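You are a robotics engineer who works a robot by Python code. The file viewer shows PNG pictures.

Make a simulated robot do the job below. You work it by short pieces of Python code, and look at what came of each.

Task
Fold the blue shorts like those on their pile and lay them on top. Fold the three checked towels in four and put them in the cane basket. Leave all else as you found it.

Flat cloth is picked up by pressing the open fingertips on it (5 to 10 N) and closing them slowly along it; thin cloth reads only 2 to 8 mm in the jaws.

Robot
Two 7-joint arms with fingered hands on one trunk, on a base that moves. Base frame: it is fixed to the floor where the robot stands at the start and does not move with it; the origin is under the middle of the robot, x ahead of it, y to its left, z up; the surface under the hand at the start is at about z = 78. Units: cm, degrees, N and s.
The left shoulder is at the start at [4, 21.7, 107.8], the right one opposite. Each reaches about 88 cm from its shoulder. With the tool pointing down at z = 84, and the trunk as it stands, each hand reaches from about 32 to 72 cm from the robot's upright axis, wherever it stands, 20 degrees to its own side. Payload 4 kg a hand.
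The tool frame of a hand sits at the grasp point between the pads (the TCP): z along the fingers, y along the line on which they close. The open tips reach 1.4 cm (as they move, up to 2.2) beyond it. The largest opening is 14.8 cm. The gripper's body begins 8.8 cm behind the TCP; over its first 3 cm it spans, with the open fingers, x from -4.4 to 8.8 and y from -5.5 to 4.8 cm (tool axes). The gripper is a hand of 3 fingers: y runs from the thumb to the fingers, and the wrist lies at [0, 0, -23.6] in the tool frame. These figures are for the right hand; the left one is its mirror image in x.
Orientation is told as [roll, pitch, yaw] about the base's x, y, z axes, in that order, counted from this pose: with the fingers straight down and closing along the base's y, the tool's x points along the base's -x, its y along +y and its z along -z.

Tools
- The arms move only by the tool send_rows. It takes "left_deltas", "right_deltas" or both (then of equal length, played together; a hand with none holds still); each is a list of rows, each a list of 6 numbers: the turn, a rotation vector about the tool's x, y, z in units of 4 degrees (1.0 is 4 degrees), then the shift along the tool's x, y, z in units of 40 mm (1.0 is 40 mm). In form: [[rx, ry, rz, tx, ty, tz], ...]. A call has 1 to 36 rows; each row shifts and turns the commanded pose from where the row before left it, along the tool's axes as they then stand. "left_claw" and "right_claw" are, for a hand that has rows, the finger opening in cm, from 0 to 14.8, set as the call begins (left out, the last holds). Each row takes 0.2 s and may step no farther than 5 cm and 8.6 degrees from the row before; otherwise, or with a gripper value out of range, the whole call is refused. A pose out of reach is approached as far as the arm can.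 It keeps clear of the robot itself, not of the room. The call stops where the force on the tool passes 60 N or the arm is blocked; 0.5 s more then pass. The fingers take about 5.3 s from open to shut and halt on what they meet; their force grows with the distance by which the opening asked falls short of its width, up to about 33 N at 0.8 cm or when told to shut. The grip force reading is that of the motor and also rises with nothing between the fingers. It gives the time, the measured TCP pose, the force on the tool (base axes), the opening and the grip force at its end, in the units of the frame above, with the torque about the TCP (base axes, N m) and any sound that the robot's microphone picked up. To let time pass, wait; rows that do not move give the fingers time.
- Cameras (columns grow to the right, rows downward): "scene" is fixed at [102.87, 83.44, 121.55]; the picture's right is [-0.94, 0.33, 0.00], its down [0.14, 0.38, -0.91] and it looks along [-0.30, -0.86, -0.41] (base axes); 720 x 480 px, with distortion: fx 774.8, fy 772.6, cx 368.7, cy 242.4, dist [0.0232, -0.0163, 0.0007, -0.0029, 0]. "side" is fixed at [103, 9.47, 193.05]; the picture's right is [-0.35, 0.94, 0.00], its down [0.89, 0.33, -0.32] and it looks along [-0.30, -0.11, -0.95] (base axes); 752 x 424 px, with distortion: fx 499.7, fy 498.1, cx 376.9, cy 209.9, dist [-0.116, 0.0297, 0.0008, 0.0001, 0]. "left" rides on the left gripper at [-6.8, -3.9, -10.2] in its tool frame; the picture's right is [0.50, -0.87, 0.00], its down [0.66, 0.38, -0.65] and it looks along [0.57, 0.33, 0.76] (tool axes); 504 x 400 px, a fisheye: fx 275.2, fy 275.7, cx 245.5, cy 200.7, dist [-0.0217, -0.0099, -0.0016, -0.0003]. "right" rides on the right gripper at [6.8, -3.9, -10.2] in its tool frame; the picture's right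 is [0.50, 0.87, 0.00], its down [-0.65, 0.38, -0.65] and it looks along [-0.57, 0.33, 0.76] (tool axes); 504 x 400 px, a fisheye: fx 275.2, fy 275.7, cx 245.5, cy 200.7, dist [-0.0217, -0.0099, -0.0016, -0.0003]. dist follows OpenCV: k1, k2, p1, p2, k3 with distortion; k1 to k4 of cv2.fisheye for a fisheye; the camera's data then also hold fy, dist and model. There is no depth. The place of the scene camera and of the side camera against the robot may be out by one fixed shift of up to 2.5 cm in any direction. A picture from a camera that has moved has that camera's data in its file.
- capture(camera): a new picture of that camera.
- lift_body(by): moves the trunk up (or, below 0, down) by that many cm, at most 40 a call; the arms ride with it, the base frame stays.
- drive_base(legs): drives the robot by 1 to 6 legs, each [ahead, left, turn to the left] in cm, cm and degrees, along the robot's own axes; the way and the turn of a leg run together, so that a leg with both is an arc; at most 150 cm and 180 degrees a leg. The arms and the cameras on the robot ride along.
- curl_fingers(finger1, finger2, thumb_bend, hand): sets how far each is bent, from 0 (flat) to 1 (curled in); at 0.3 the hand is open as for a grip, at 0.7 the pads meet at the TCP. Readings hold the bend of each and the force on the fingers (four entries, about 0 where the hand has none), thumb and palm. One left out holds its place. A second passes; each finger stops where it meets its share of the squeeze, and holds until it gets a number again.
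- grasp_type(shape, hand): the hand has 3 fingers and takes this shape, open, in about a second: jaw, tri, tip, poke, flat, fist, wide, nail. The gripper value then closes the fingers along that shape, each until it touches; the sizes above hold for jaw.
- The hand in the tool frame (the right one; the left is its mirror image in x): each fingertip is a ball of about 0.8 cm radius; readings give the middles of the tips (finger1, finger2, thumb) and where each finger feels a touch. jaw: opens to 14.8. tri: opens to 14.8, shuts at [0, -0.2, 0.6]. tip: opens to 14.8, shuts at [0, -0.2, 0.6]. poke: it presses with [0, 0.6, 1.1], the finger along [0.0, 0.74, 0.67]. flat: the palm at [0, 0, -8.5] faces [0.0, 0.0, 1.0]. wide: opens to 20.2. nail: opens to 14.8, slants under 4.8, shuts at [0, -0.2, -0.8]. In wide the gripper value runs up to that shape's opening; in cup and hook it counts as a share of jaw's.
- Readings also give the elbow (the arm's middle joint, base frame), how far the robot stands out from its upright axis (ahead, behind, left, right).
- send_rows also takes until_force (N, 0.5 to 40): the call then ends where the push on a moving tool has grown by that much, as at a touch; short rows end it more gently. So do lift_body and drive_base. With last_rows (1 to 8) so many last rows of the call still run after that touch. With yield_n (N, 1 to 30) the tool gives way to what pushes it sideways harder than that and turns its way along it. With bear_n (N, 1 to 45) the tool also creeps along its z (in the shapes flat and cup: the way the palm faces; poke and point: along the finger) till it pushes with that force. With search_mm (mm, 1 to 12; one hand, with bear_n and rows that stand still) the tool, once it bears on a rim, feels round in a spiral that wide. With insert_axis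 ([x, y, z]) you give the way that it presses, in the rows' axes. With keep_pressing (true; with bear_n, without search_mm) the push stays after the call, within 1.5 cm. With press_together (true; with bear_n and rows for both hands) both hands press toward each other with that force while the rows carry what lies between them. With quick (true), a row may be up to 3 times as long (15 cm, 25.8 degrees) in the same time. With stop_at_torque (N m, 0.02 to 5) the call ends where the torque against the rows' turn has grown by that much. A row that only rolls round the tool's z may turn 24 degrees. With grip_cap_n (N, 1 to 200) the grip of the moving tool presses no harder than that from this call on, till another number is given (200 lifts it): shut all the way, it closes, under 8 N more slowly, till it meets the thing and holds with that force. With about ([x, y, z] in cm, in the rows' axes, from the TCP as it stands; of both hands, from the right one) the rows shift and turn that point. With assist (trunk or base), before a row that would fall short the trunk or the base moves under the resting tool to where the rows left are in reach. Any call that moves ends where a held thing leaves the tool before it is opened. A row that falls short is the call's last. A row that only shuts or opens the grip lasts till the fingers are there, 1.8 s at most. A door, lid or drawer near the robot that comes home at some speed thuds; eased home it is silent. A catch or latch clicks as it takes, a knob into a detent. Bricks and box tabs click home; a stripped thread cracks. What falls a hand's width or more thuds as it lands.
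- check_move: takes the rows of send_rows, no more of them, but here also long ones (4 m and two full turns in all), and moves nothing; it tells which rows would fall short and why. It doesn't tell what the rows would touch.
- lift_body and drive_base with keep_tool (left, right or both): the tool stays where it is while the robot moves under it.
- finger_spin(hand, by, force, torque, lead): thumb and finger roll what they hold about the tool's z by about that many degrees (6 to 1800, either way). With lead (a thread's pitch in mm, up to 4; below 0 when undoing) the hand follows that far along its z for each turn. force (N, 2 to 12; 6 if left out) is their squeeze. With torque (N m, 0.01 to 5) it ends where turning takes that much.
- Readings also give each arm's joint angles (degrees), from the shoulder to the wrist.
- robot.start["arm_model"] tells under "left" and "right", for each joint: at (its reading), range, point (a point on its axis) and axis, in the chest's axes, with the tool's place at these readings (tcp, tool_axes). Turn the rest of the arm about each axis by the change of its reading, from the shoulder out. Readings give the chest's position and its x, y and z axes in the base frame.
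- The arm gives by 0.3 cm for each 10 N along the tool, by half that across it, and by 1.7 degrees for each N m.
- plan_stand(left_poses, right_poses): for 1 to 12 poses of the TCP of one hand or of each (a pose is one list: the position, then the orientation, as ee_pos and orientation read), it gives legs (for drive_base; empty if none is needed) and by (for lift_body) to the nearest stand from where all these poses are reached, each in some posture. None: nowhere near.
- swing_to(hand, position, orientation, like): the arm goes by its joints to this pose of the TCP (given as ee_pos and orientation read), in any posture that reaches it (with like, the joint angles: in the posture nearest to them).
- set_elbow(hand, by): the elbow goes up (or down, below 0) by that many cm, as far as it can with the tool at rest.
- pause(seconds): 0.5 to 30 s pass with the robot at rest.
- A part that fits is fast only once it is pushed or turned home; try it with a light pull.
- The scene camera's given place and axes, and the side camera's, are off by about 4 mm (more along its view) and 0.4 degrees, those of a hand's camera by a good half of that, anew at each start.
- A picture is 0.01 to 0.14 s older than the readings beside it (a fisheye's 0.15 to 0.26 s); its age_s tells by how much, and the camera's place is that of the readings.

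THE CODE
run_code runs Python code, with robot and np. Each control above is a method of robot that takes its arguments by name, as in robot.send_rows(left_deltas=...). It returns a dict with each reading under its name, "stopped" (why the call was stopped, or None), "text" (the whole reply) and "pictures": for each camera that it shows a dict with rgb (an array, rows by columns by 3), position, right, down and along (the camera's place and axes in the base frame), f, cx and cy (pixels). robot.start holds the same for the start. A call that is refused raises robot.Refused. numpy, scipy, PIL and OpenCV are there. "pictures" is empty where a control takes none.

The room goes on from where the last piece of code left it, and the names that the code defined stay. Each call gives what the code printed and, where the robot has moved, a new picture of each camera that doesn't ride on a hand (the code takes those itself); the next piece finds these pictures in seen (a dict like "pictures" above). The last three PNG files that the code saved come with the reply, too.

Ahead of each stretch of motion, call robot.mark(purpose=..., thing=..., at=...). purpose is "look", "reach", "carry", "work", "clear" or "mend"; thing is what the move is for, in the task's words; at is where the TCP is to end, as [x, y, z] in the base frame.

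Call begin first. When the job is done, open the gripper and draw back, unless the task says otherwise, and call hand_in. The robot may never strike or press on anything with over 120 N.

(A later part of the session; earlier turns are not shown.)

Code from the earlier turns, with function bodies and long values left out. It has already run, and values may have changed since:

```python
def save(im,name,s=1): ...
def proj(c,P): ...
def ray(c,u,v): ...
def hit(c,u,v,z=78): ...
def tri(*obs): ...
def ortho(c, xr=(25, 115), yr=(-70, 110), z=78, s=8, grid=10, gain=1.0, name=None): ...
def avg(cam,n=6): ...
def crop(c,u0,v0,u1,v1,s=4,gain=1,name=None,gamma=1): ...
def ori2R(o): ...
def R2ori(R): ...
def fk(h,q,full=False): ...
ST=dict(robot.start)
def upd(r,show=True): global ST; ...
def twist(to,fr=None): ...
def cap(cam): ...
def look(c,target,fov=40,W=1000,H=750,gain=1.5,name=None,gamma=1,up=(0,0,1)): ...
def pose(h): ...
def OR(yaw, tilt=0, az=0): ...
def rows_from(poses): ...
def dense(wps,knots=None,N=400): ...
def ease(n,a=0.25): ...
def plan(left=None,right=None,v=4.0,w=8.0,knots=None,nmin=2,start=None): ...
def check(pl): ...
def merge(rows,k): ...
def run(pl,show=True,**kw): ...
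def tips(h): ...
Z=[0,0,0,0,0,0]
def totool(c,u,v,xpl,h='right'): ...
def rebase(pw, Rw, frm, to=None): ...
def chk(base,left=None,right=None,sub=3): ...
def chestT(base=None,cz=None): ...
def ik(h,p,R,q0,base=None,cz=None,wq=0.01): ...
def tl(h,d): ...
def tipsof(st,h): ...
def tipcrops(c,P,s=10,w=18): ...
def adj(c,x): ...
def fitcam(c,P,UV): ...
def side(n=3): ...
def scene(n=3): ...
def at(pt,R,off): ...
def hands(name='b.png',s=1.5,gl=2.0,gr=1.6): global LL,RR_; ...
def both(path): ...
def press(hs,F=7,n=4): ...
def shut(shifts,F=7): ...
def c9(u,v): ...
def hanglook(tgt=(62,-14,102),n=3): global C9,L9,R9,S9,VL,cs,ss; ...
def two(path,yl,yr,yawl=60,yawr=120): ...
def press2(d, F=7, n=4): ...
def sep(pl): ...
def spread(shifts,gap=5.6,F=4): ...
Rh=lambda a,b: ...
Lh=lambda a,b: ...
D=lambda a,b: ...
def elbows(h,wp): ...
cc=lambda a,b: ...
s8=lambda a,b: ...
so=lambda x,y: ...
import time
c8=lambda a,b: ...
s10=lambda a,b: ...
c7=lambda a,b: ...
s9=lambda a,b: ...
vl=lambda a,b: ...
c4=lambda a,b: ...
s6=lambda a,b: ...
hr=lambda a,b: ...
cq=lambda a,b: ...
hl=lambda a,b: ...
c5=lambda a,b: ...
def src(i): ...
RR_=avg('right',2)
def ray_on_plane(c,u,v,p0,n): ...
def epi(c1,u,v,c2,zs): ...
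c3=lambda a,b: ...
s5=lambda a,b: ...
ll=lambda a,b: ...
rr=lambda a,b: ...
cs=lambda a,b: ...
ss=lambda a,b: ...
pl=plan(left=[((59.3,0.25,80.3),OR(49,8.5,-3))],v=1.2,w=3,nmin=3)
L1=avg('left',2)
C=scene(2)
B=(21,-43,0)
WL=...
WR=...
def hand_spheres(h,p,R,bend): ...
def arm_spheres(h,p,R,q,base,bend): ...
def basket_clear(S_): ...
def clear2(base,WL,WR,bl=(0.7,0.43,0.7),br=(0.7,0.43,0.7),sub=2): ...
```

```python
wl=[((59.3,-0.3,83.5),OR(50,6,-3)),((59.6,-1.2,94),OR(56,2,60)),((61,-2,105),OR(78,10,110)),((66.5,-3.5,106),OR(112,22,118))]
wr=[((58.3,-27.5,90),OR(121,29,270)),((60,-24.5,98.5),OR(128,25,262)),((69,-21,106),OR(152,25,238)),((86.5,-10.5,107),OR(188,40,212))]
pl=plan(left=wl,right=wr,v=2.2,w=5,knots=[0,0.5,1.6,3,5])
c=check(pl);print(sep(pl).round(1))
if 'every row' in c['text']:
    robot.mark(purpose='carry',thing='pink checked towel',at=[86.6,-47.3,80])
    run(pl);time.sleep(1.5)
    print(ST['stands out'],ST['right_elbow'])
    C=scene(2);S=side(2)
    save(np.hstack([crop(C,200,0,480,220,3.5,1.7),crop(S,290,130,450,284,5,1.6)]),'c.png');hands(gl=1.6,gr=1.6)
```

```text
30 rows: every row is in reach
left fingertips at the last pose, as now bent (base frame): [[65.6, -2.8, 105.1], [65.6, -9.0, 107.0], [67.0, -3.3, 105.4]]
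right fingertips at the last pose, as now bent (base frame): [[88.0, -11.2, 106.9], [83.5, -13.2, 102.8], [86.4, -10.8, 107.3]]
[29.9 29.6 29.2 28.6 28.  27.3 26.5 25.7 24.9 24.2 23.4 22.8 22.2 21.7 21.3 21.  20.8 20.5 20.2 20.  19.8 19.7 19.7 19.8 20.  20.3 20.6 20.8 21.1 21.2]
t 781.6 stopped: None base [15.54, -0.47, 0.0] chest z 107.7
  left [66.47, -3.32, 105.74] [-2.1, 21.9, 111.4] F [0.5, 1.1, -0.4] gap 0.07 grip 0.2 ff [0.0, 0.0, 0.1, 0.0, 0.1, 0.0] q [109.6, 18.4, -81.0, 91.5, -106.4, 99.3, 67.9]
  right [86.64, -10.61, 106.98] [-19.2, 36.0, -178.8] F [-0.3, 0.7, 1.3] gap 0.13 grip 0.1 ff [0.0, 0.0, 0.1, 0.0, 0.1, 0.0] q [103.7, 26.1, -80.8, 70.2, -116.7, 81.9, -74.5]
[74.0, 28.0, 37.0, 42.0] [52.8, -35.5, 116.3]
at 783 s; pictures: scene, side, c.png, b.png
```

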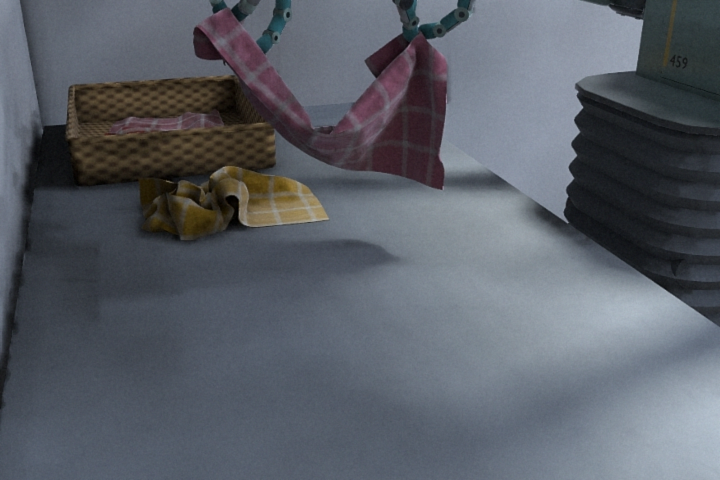

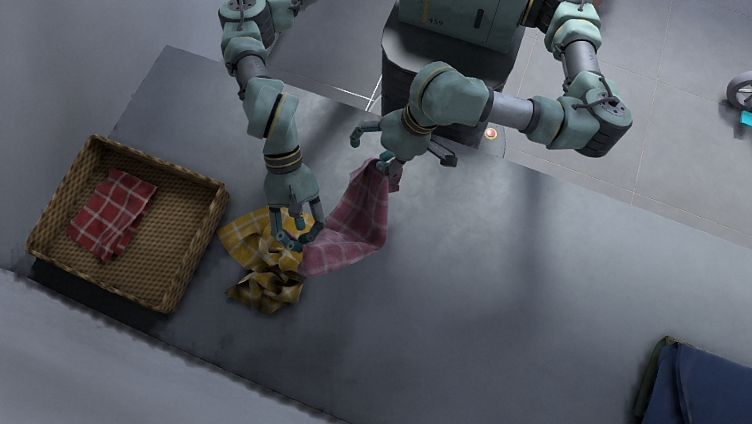

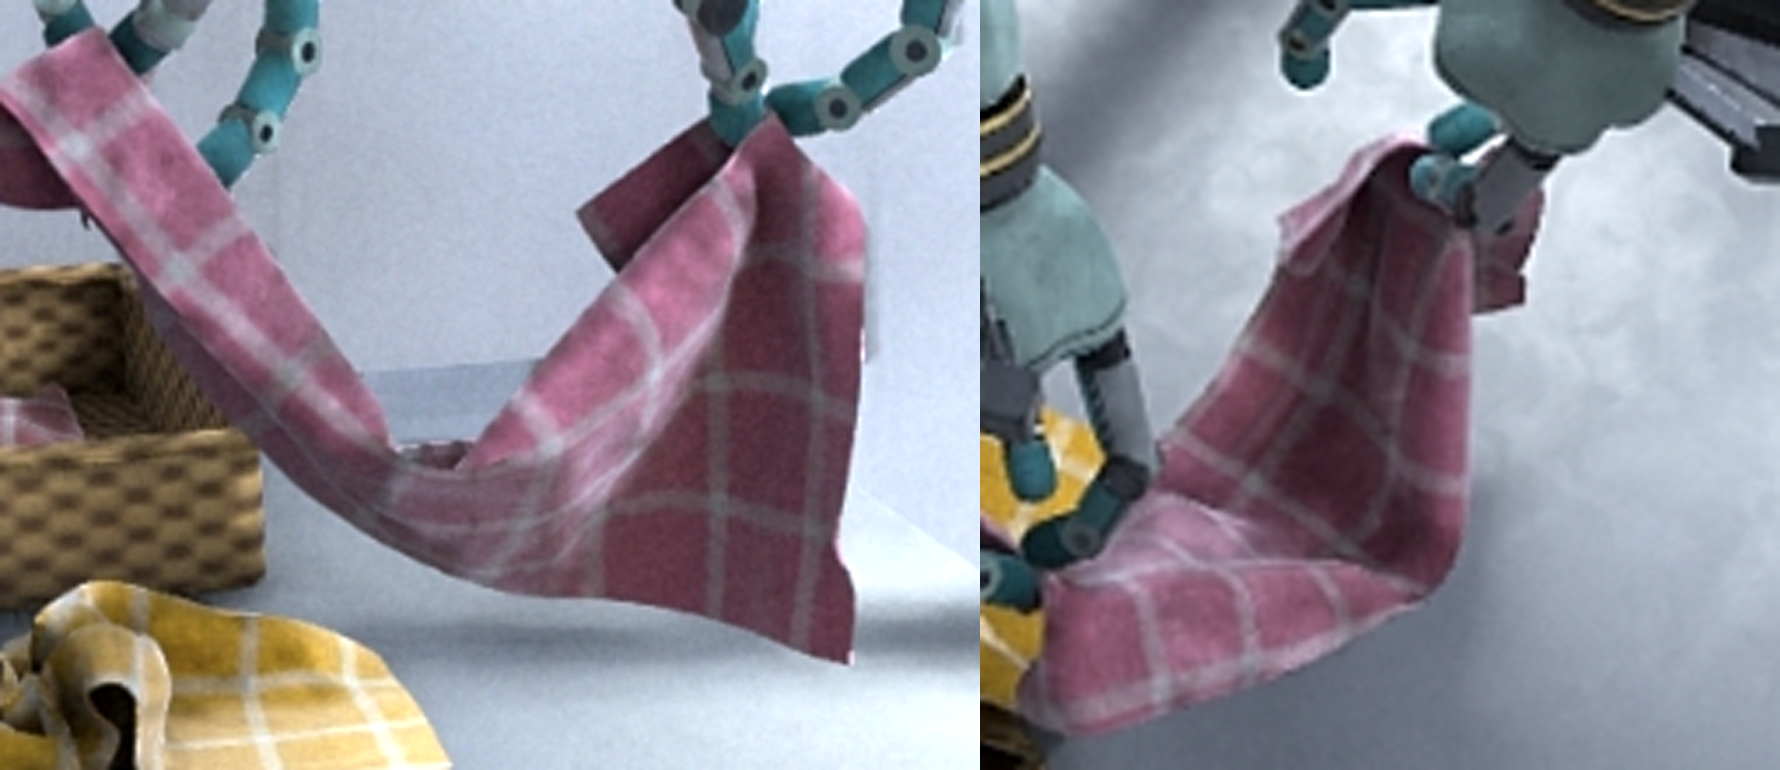

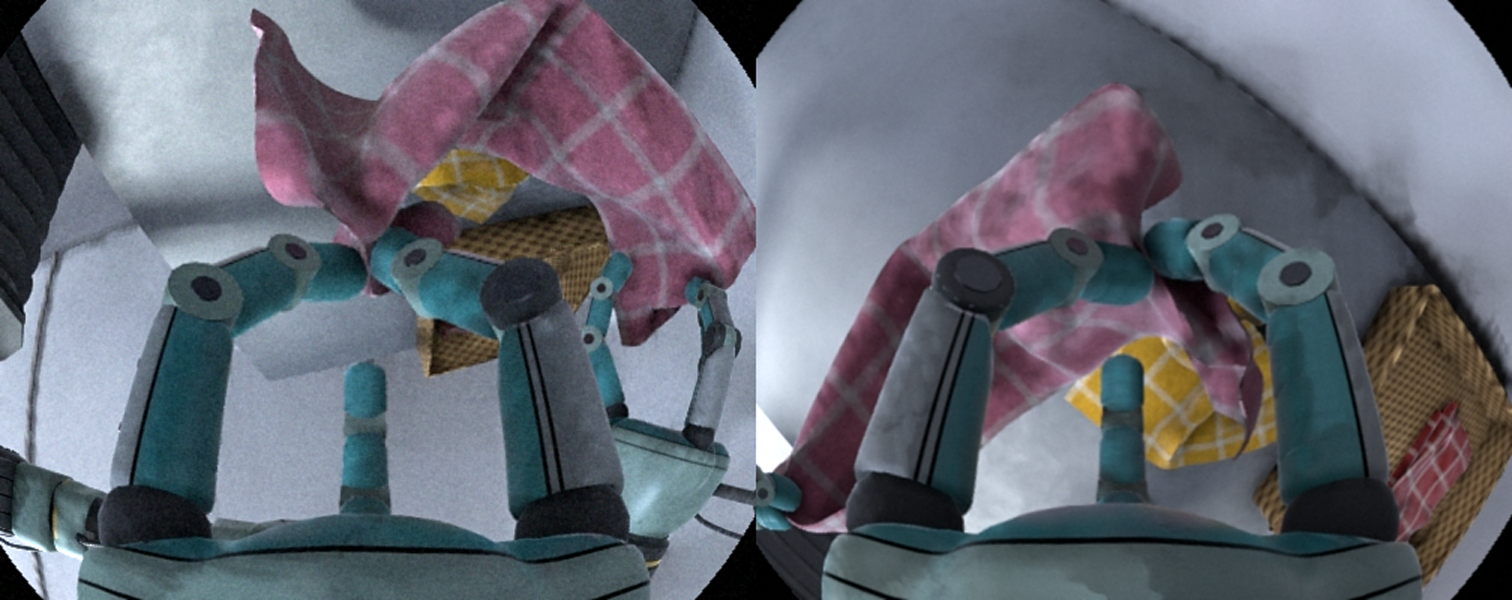

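```python
cs=lambda a,b:(C,200+(a+.5)/3.5-.5,(b+.5)/3.5-.5)
ss=lambda a,b:(S,290+(a-980+.5)/5-.5,130+(b+.5)/5-.5)
print('hanging corner',tri(cs(850,662),ll(253,12)),tri(cs(850,662),ss(1525,302)))
print('top free corner',tri(cs(577,212),ss(1280,217)))
print('fold kink',tri(cs(395,455),ss(1425,590)))
print('top of side',tri(cs(862,215),ll(285,200)))
print(hit(*cs(480,582),90),hit(*cs(480,582),93))
VL=look(LL,(74,-5,96),100,W=1000,H=800,gain=1.7,name='a.png')
look(RR_,(80,-8,98),100,W=1000,H=800,gain=1.7,name='b.png')
```

```text
hanging corner (array([63.83, -0.34, 86.18]), [0.04921459269954757, 0.049214592699543834]) (array([64.09,  0.06, 86.35]), [0.022211964744383462, 0.022211964744393225])
top free corner (array([ 70.48,  -9.09, 101.38]), [0.7628807617510251, 0.7628807617510143])
fold kink (array([80.88,  1.25, 95.96]), [0.21116136101250643, 0.21116136101248204])
top of side (array([ 63.87,  -2.2 , 102.08]), [0.570155786582604, 0.5701557865826148])
[77.14 -2.53 90.  ] [79.79  6.05 93.  ]
at 783 s; pictures: a.png, b.png
```

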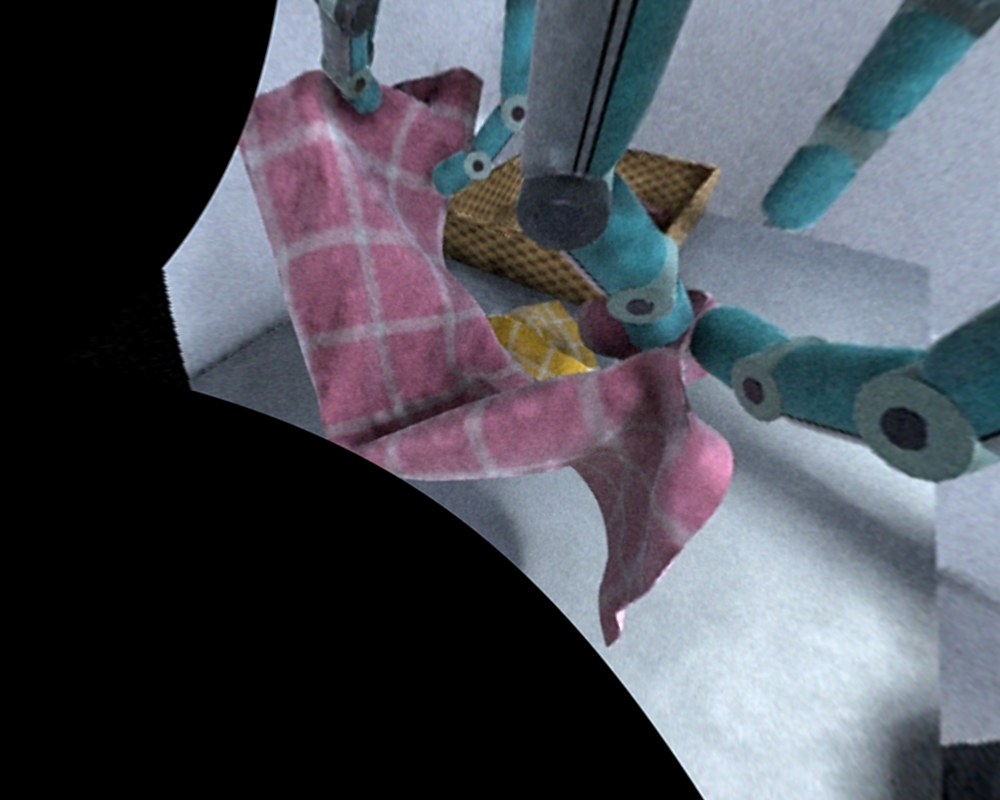

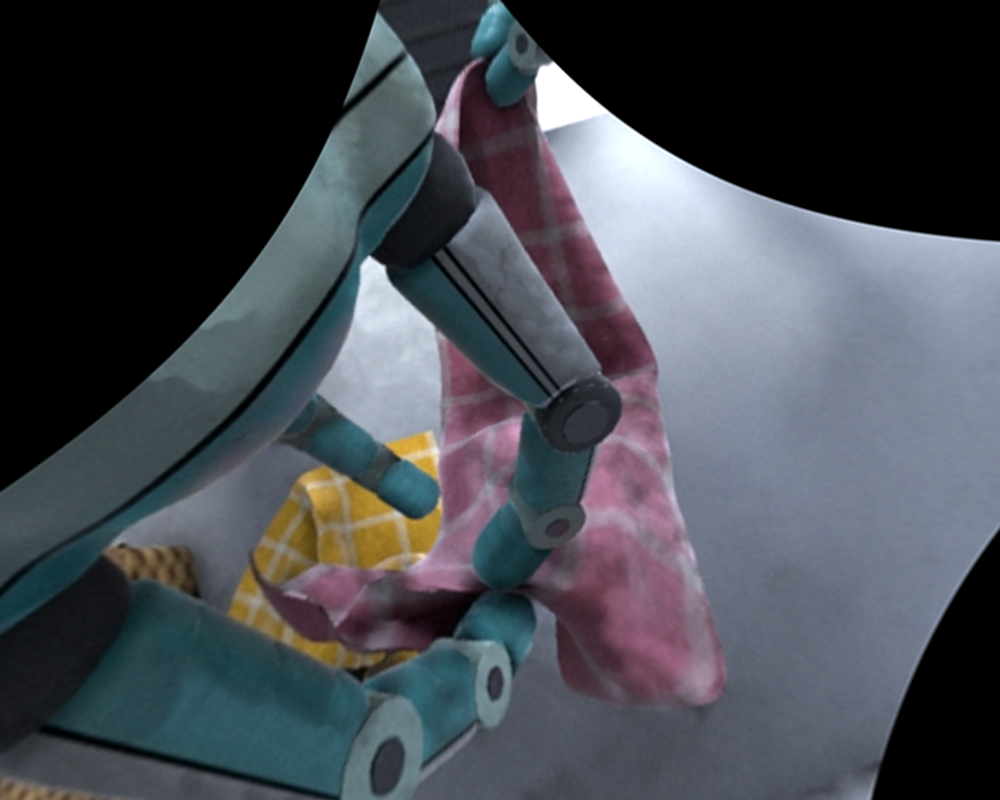

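```python
robot.mark(purpose='mend',thing='lower layer of the pink checked towel',at=[57,12,86])
wl=[((59,-4.5,102),OR(126,10,118)),((57,-4,97.3),OR(130,5,100)),((57,2,95),OR(130,5,90)),((57,8,91),OR(130,5,90)),((57,12,86),OR(130,5,90))]
wr=[((90.5,-6.5,101),OR(198,44,203)),((91,-4,95),OR(203,44,198)),((91.5,2,92),OR(205,44,198)),((92,7,88),OR(205,45,198)),((92,9.5,85.5),OR(205,45,198))]
pl=plan(left=wl,right=wr,v=1.8,w=5,knots=[0,1.3,2.1,3.1,4.2,5.2])
c=check(pl);print(sep(pl).round(1))
if 'every row' in c['text'] and sep(pl).max()<35.6:
    run(pl);time.sleep(1.5)
    C=scene(2);S=side(3)
    ortho(S,(45,100),(-15,25),z=78.2,s=16,grid=5,gain=1.5,name='a.png');hands(gl=1.4,gr=1.6)
    crop(C,170,130,570,380,3,1.5,'c.png')
```

```text
33 rows: every row is in reach
left fingertips at the last pose, as now bent (base frame): [[56.3, 11.8, 85.9], [58.0, 6.2, 85.9], [57.7, 12.4, 85.3]]
right fingertips at the last pose, as now bent (base frame): [[93.3, 9.0, 85.8], [90.3, 5.3, 81.7], [91.7, 9.2, 85.7]]
[21.9 22.5 23.3 24.4 25.6 27.  28.4 29.8 30.9 31.8 32.6 33.3 33.8 34.1 34.2 34.3 34.4 34.5 34.6 34.7 34.9 35.  35.1 35.1 35.1 35.1 35.1 35.1 35.1 35.1 35.1
 35.1 35.1]
t 790.4 stopped: None base [15.54, -0.47, 0.0] chest z 107.63
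  left [57.03, 12.08, 85.99] [3.0, 3.8, 130.4] F [3.2, 0.1, -0.3] gap 0.11 grip 0.0 ff [0.0, 0.0, 0.0, 0.1, 0.0, 0.0] q [95.3, 37.7, -92.7, 121.4, -117.1, 100.6, 92.6]
  right [91.92, 9.6, 85.39] [7.0, 44.4, -152.1] F [-1.5, 1.5, 2.1] gap 0.11 grip 0.0 ff [0.0, 0.0, 0.1, 0.0, 0.0, 0.0] q [85.4, -6.4, -92.1, 43.4, -137.2, 57.6, -68.1]
at 791 s; pictures: scene, side, a.png, b.png, c.png
```

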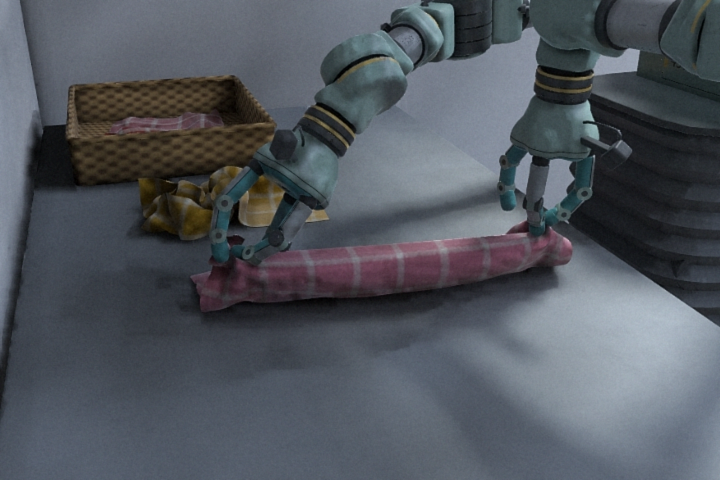

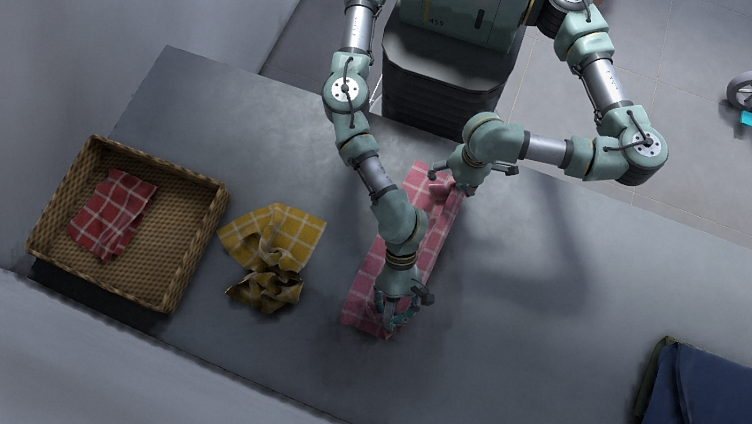

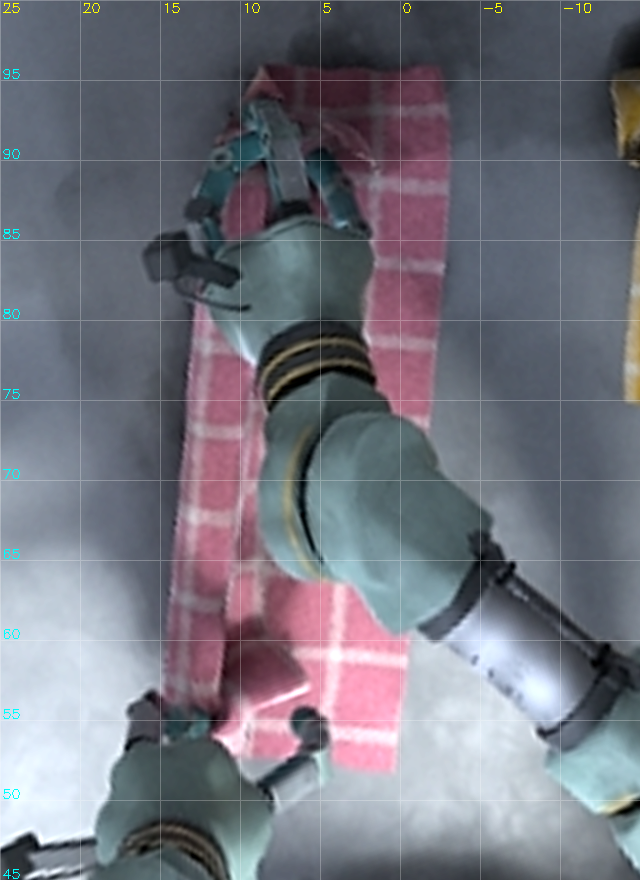

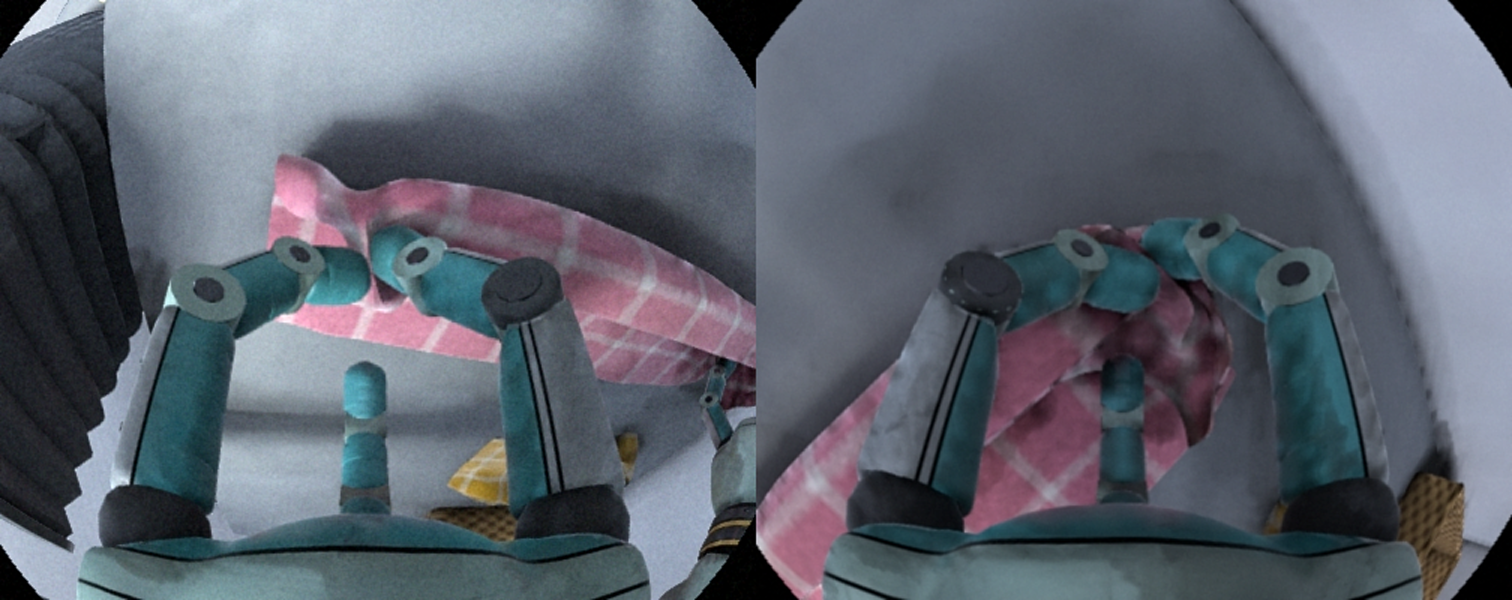

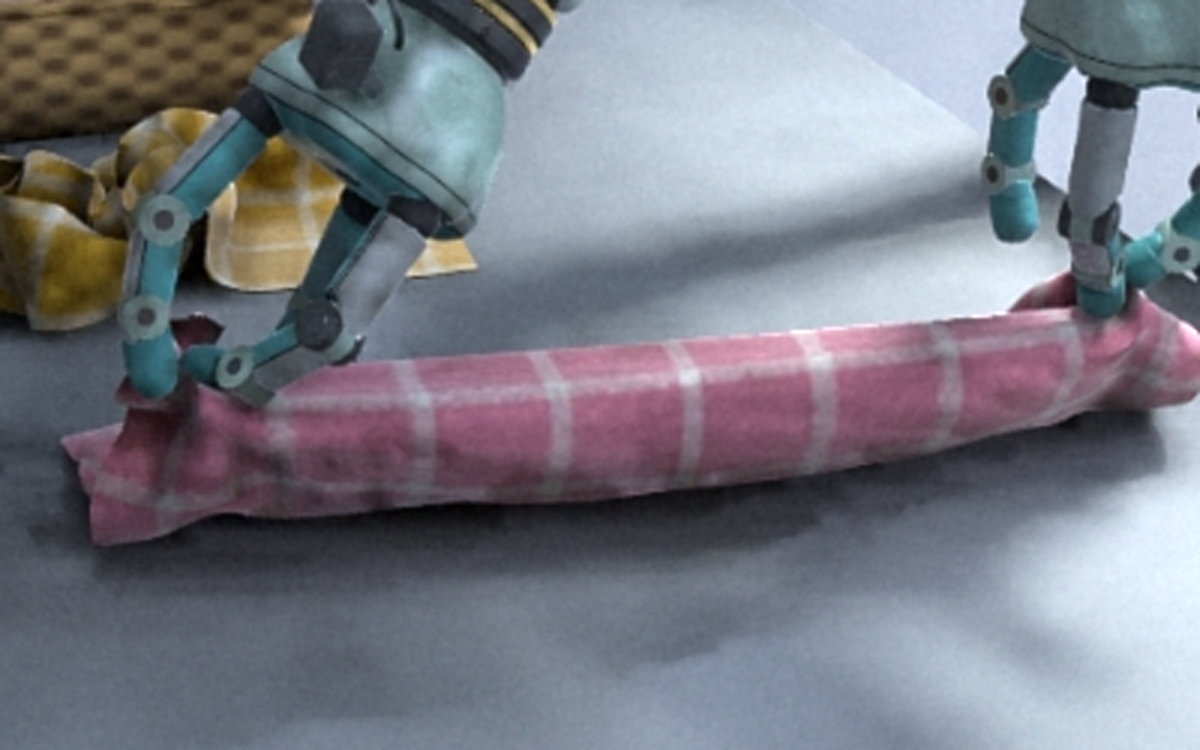

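```python
wl=[((57,9,88.3),OR(130,6,90)),((57,1.8,88.0),OR(130,8,90))]
wr=[((91.6,6.5,87.9),OR(205,45,196)),((91.5,-1.0,87.7),OR(205,44,190))]
pl=plan(left=wl,right=wr,v=1.3,w=5)
c=check(pl);print(sep(pl).round(1))
if 'every row' in c['text'] and sep(pl).max()<35.3:
    run(pl);time.sleep(1.5)
    C=scene(2);S=side(3)
    ortho(S,(45,100),(-15,25),z=78.2,s=16,grid=5,gain=1.5,name='a.png');hands(gl=1.4,gr=1.6)
    crop(C,170,130,570,380,3,1.5,'c.png')
```

```text
12 rows: every row is in reach
left fingertips at the last pose, as now bent (base frame): [[56.4, 1.5, 87.9], [58.0, -4.1, 88.3], [57.7, 2.2, 87.3]]
right fingertips at the last pose, as now bent (base frame): [[92.9, -1.6, 88.1], [89.7, -5.6, 84.5], [91.3, -1.5, 88.2]]
[34.9 34.9 34.8 34.7 34.7 34.7 34.6 34.6 34.6 34.6 34.6 34.6]
t 794.7 stopped: None base [15.54, -0.47, 0.0] chest z 107.51
  left [56.95, 1.59, 88.0] [5.3, 6.0, 130.2] F [1.8, 1.3, 0.2] gap 0.07 grip 0.0 ff [0.1, 0.0, 0.1, 0.0, 0.0, 0.1] q [94.7, 22.9, -88.1, 114.6, -115.9, 100.7, 100.5]
  right [91.52, -1.06, 87.71] [14.0, 42.1, -149.4] F [0.1, 1.1, 1.5] gap 0.13 grip 0.1 ff [0.0, 0.0, 0.0, 0.0, 0.0, 0.1] q [90.0, 8.8, -95.4, 63.1, -141.3, 65.7, -66.2]
at 795 s; pictures: scene, side, a.png, b.png, c.png
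```

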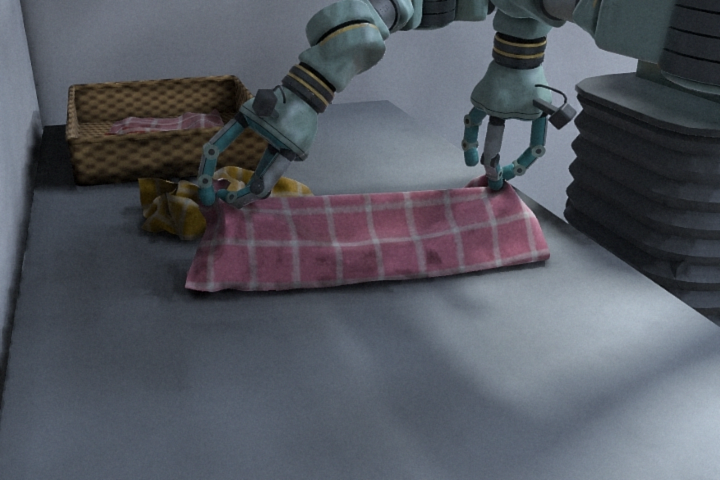

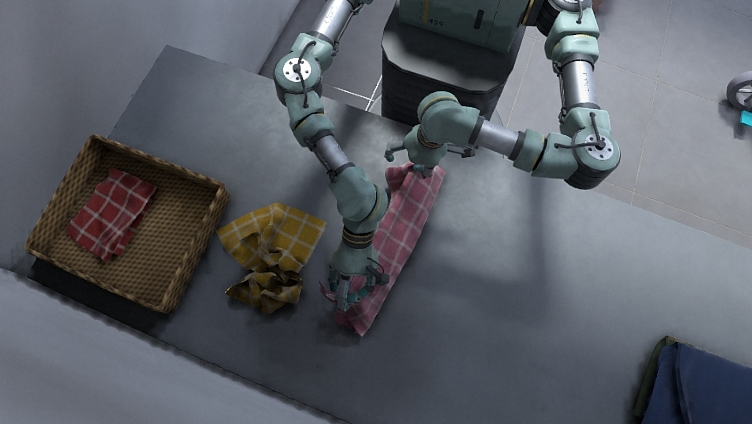

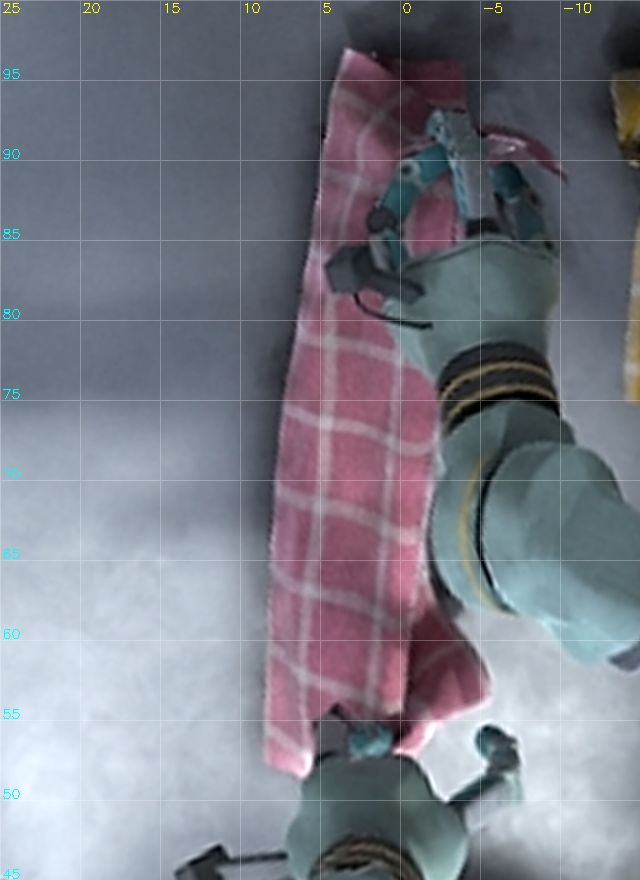

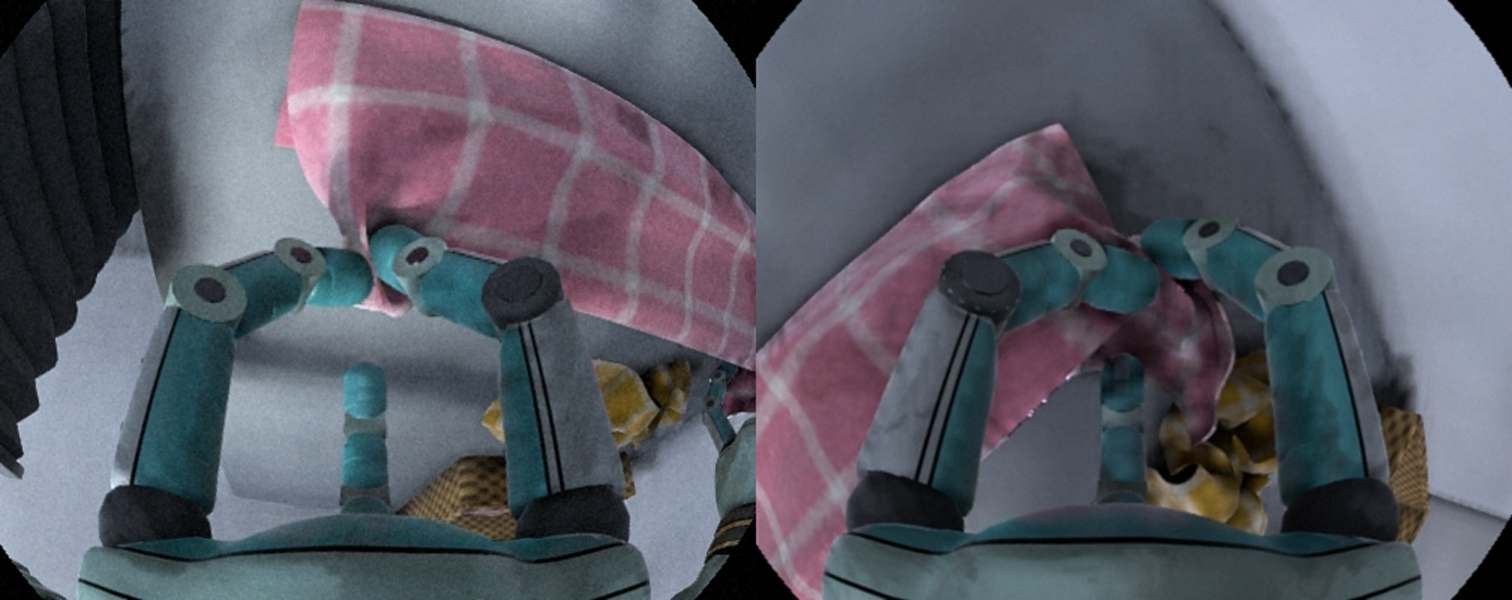

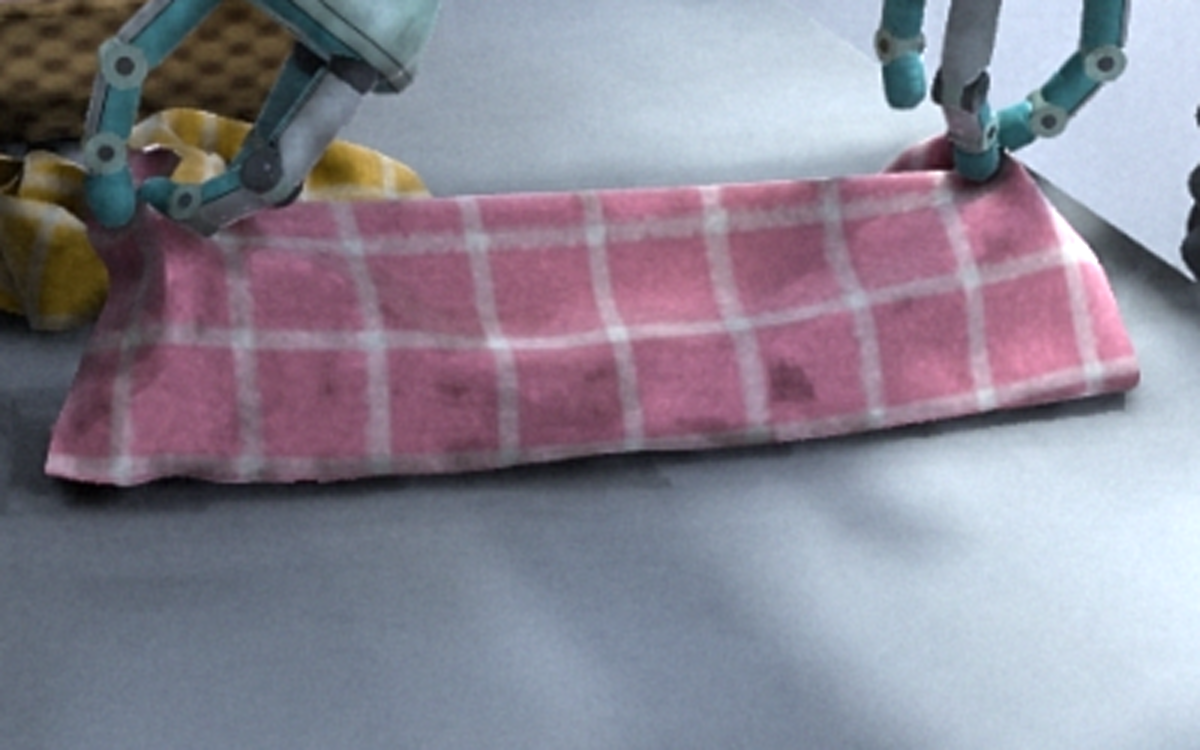

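```python
print(hit(*ll(277,147),78.3))
seq=[(0.7,86.6),(2.6,84.8),(4.9,82.8),(6.4,81.0)]
wl=[((57,1.6+d,z),OR(130,7,90)) for d,z in seq]
wr=[((91.5,-1.3+d,max(z,82.9)),OR(205,t,194)) for (d,z),t in zip(seq,[44,43,41,40])]
pl=plan(left=wl,right=wr,v=1.0,w=5)
c=check(pl);print(sep(pl).round(1))
if 'every row' in c['text'] and sep(pl).max()<35.3:
    run(pl);time.sleep(1.5)
    C=scene(2);S=side(3)
    ortho(S,(45,100),(-15,25),z=78.2,s=16,grid=5,gain=1.5,name='a.png');hands(gl=1.4,gr=1.6)
    crop(C,170,130,570,380,3,1.5,'c.png')
```

```text
[52.08  0.46 78.3 ]
12 rows: every row is in reach
left fingertips at the last pose, as now bent (base frame): [[56.5, 7.8, 81.0], [58.0, 2.3, 81.1], [57.8, 8.6, 80.3]]
right fingertips at the last pose, as now bent (base frame): [[92.9, 4.7, 83.2], [89.5, 0.6, 79.6], [91.2, 4.6, 83.4]]
[34.7 34.6 34.6 34.6 34.7 34.7 34.7 34.7 34.7 34.7 34.7 34.7]
t 797.9 stopped: None base [15.54, -0.47, 0.0] chest z 107.51
  left [57.06, 8.01, 80.97] [4.6, 5.6, 130.1] F [2.3, 0.3, 0.4] gap 0.07 grip 0.0 ff [0.0, 0.0, 0.1, 0.0, 0.0, 0.0] q [88.1, 32.7, -93.4, 119.4, -122.3, 95.4, 97.8]
  right [91.54, 5.16, 82.87] [9.6, 39.3, -151.4] F [-1.2, 0.4, 0.8] gap 0.11 grip 0.1 ff [0.0, 0.0, 0.0, 0.0, 0.0, 0.0] q [85.1, -2.5, -94.1, 46.6, -136.1, 61.6, -71.3]
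at 799 s; pictures: scene, side, a.png, b.png, c.png
```

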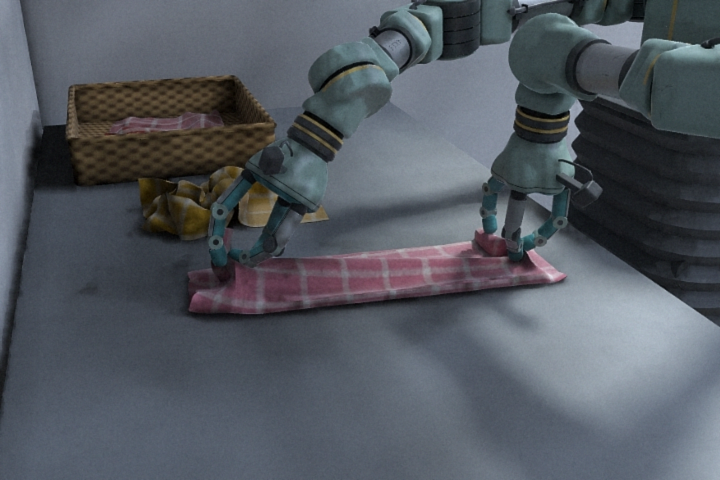

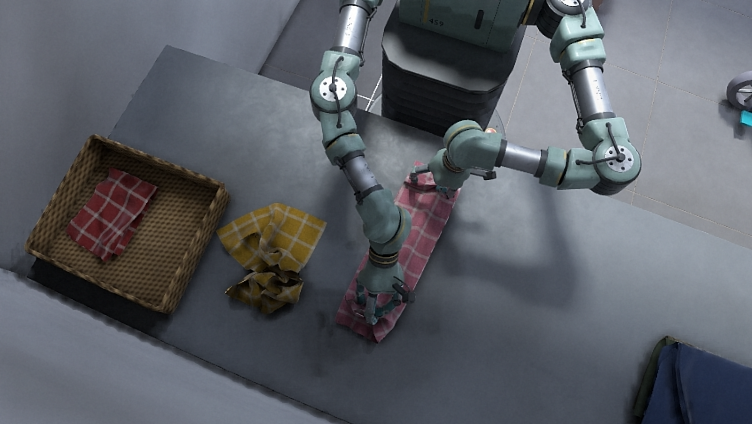

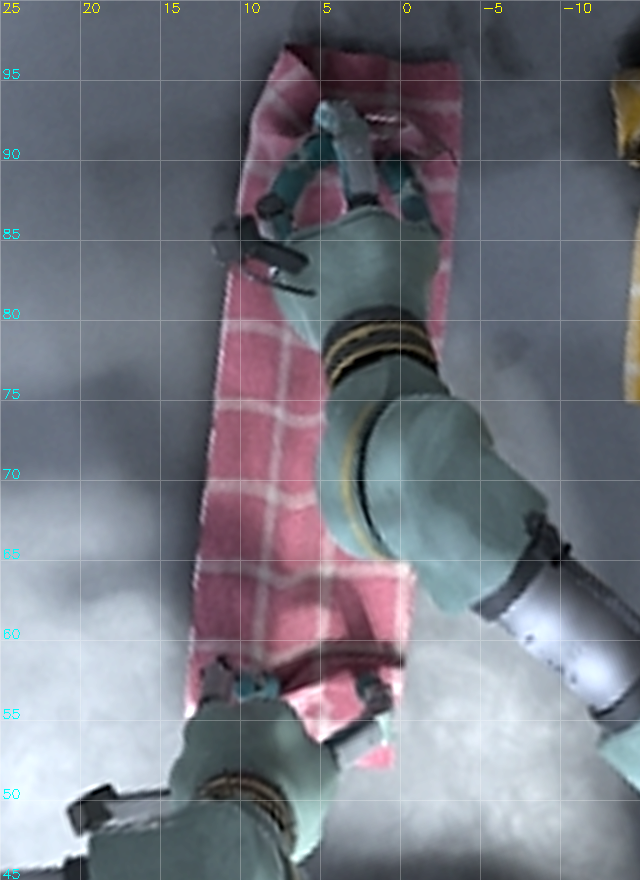

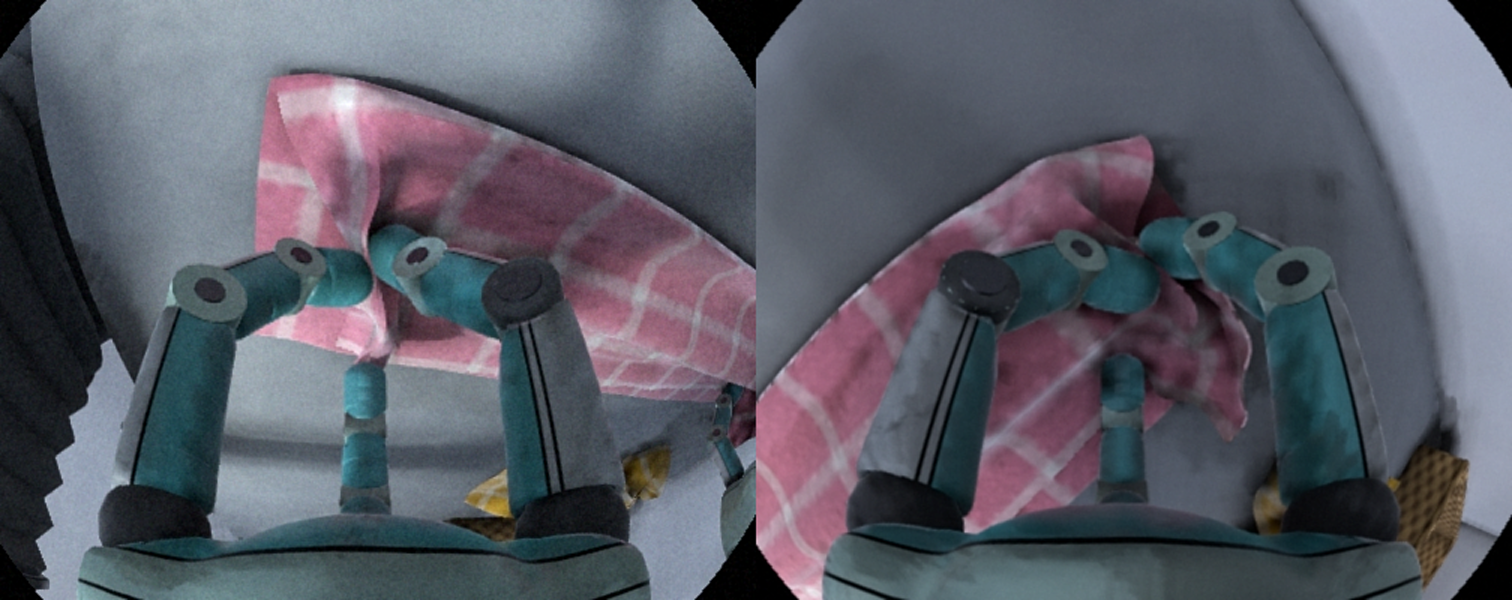

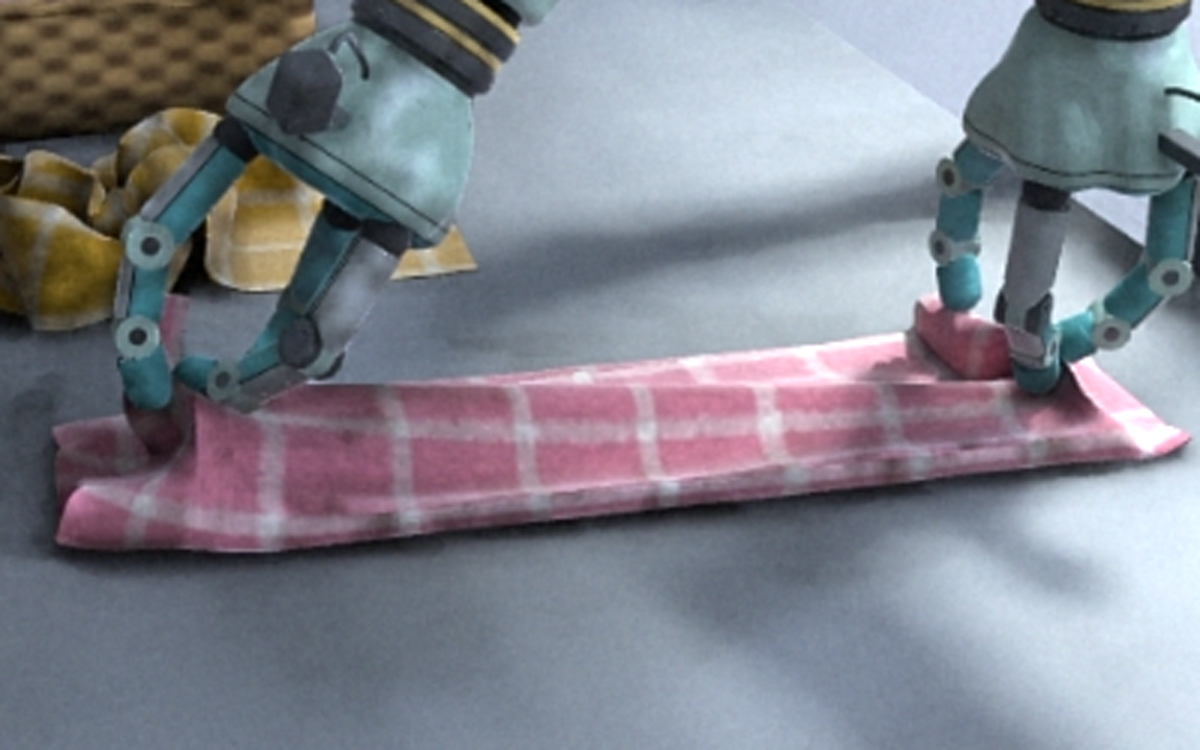

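```python
robot.mark(purpose='clear',thing='pink checked towel',at=[56,20,92])
upd(robot.curl_fingers(finger1=0.56,thumb_bend=0.66,hand='right'),False)
pl=plan(left=[((57,8.1,80.2),OR(136,5,110))],v=1.2,w=3,nmin=2)
upd(robot.send_rows(left_deltas=pl['left_deltas']+[Z]*2,bear_n=2.5,keep_pressing=True))
upd(robot.curl_fingers(finger1=0.47,thumb_bend=0.69,hand='left'));print(tips('left'))
time.sleep(1.5)
C=scene(2);S=side(3)
ortho(S,(45,100),(-15,25),z=78.2,s=16,grid=5,gain=1.5,name='a.png');hands(gl=1.4,gr=1.6)
crop(C,170,130,590,380,3,1.5,'c.png')
```

```text
t 802.2 stopped: None base [15.54, -0.47, 0.0] chest z 107.51
  left [56.98, 8.03, 79.8] [2.2, 4.5, 136.2] F [0.8, 0.8, 0.6] gap 0.07 grip 0.0 ff [0.0, 0.0, 0.0, 0.0, 0.0, 0.1] q [87.4, 31.1, -94.7, 120.2, -126.7, 97.4, 106.0]
  right [91.48, 5.04, 82.93] [9.2, 38.9, -151.7] F [0.6, 1.4, 0.0] gap 2.83 grip 0.2 ff [0.1, 0.0, 0.0, 0.1, 0.0, 0.0] q [85.2, -2.3, -93.9, 46.4, -135.4, 62.0, -71.9]
t 803.5 stopped: None base [15.54, -0.47, 0.0] chest z 107.51
  left [57.03, 8.02, 79.92] [2.2, 4.5, 136.2] F [1.8, 0.7, 2.5] gap 3.76 grip 0.1 ff [0.0, 0.1, 0.1, 0.0, 0.1, 0.0] q [87.5, 31.1, -94.7, 120.1, -126.5, 97.5, 105.8]
  right [91.48, 5.02, 82.94] [9.2, 38.9, -151.7] F [0.6, 1.1, 0.3] gap 2.83 grip 0.0 ff [0.0, 0.1, 0.0, 0.0, 0.0, 0.0] q [85.2, -2.3, -93.9, 46.4, -135.4, 62.0, -71.9]
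[[52.5   9.09 79.05]
 [58.62  2.45 79.82]
 [57.76  8.66 79.31]]
at 804 s; pictures: scene, side, a.png, b.png, c.png
```

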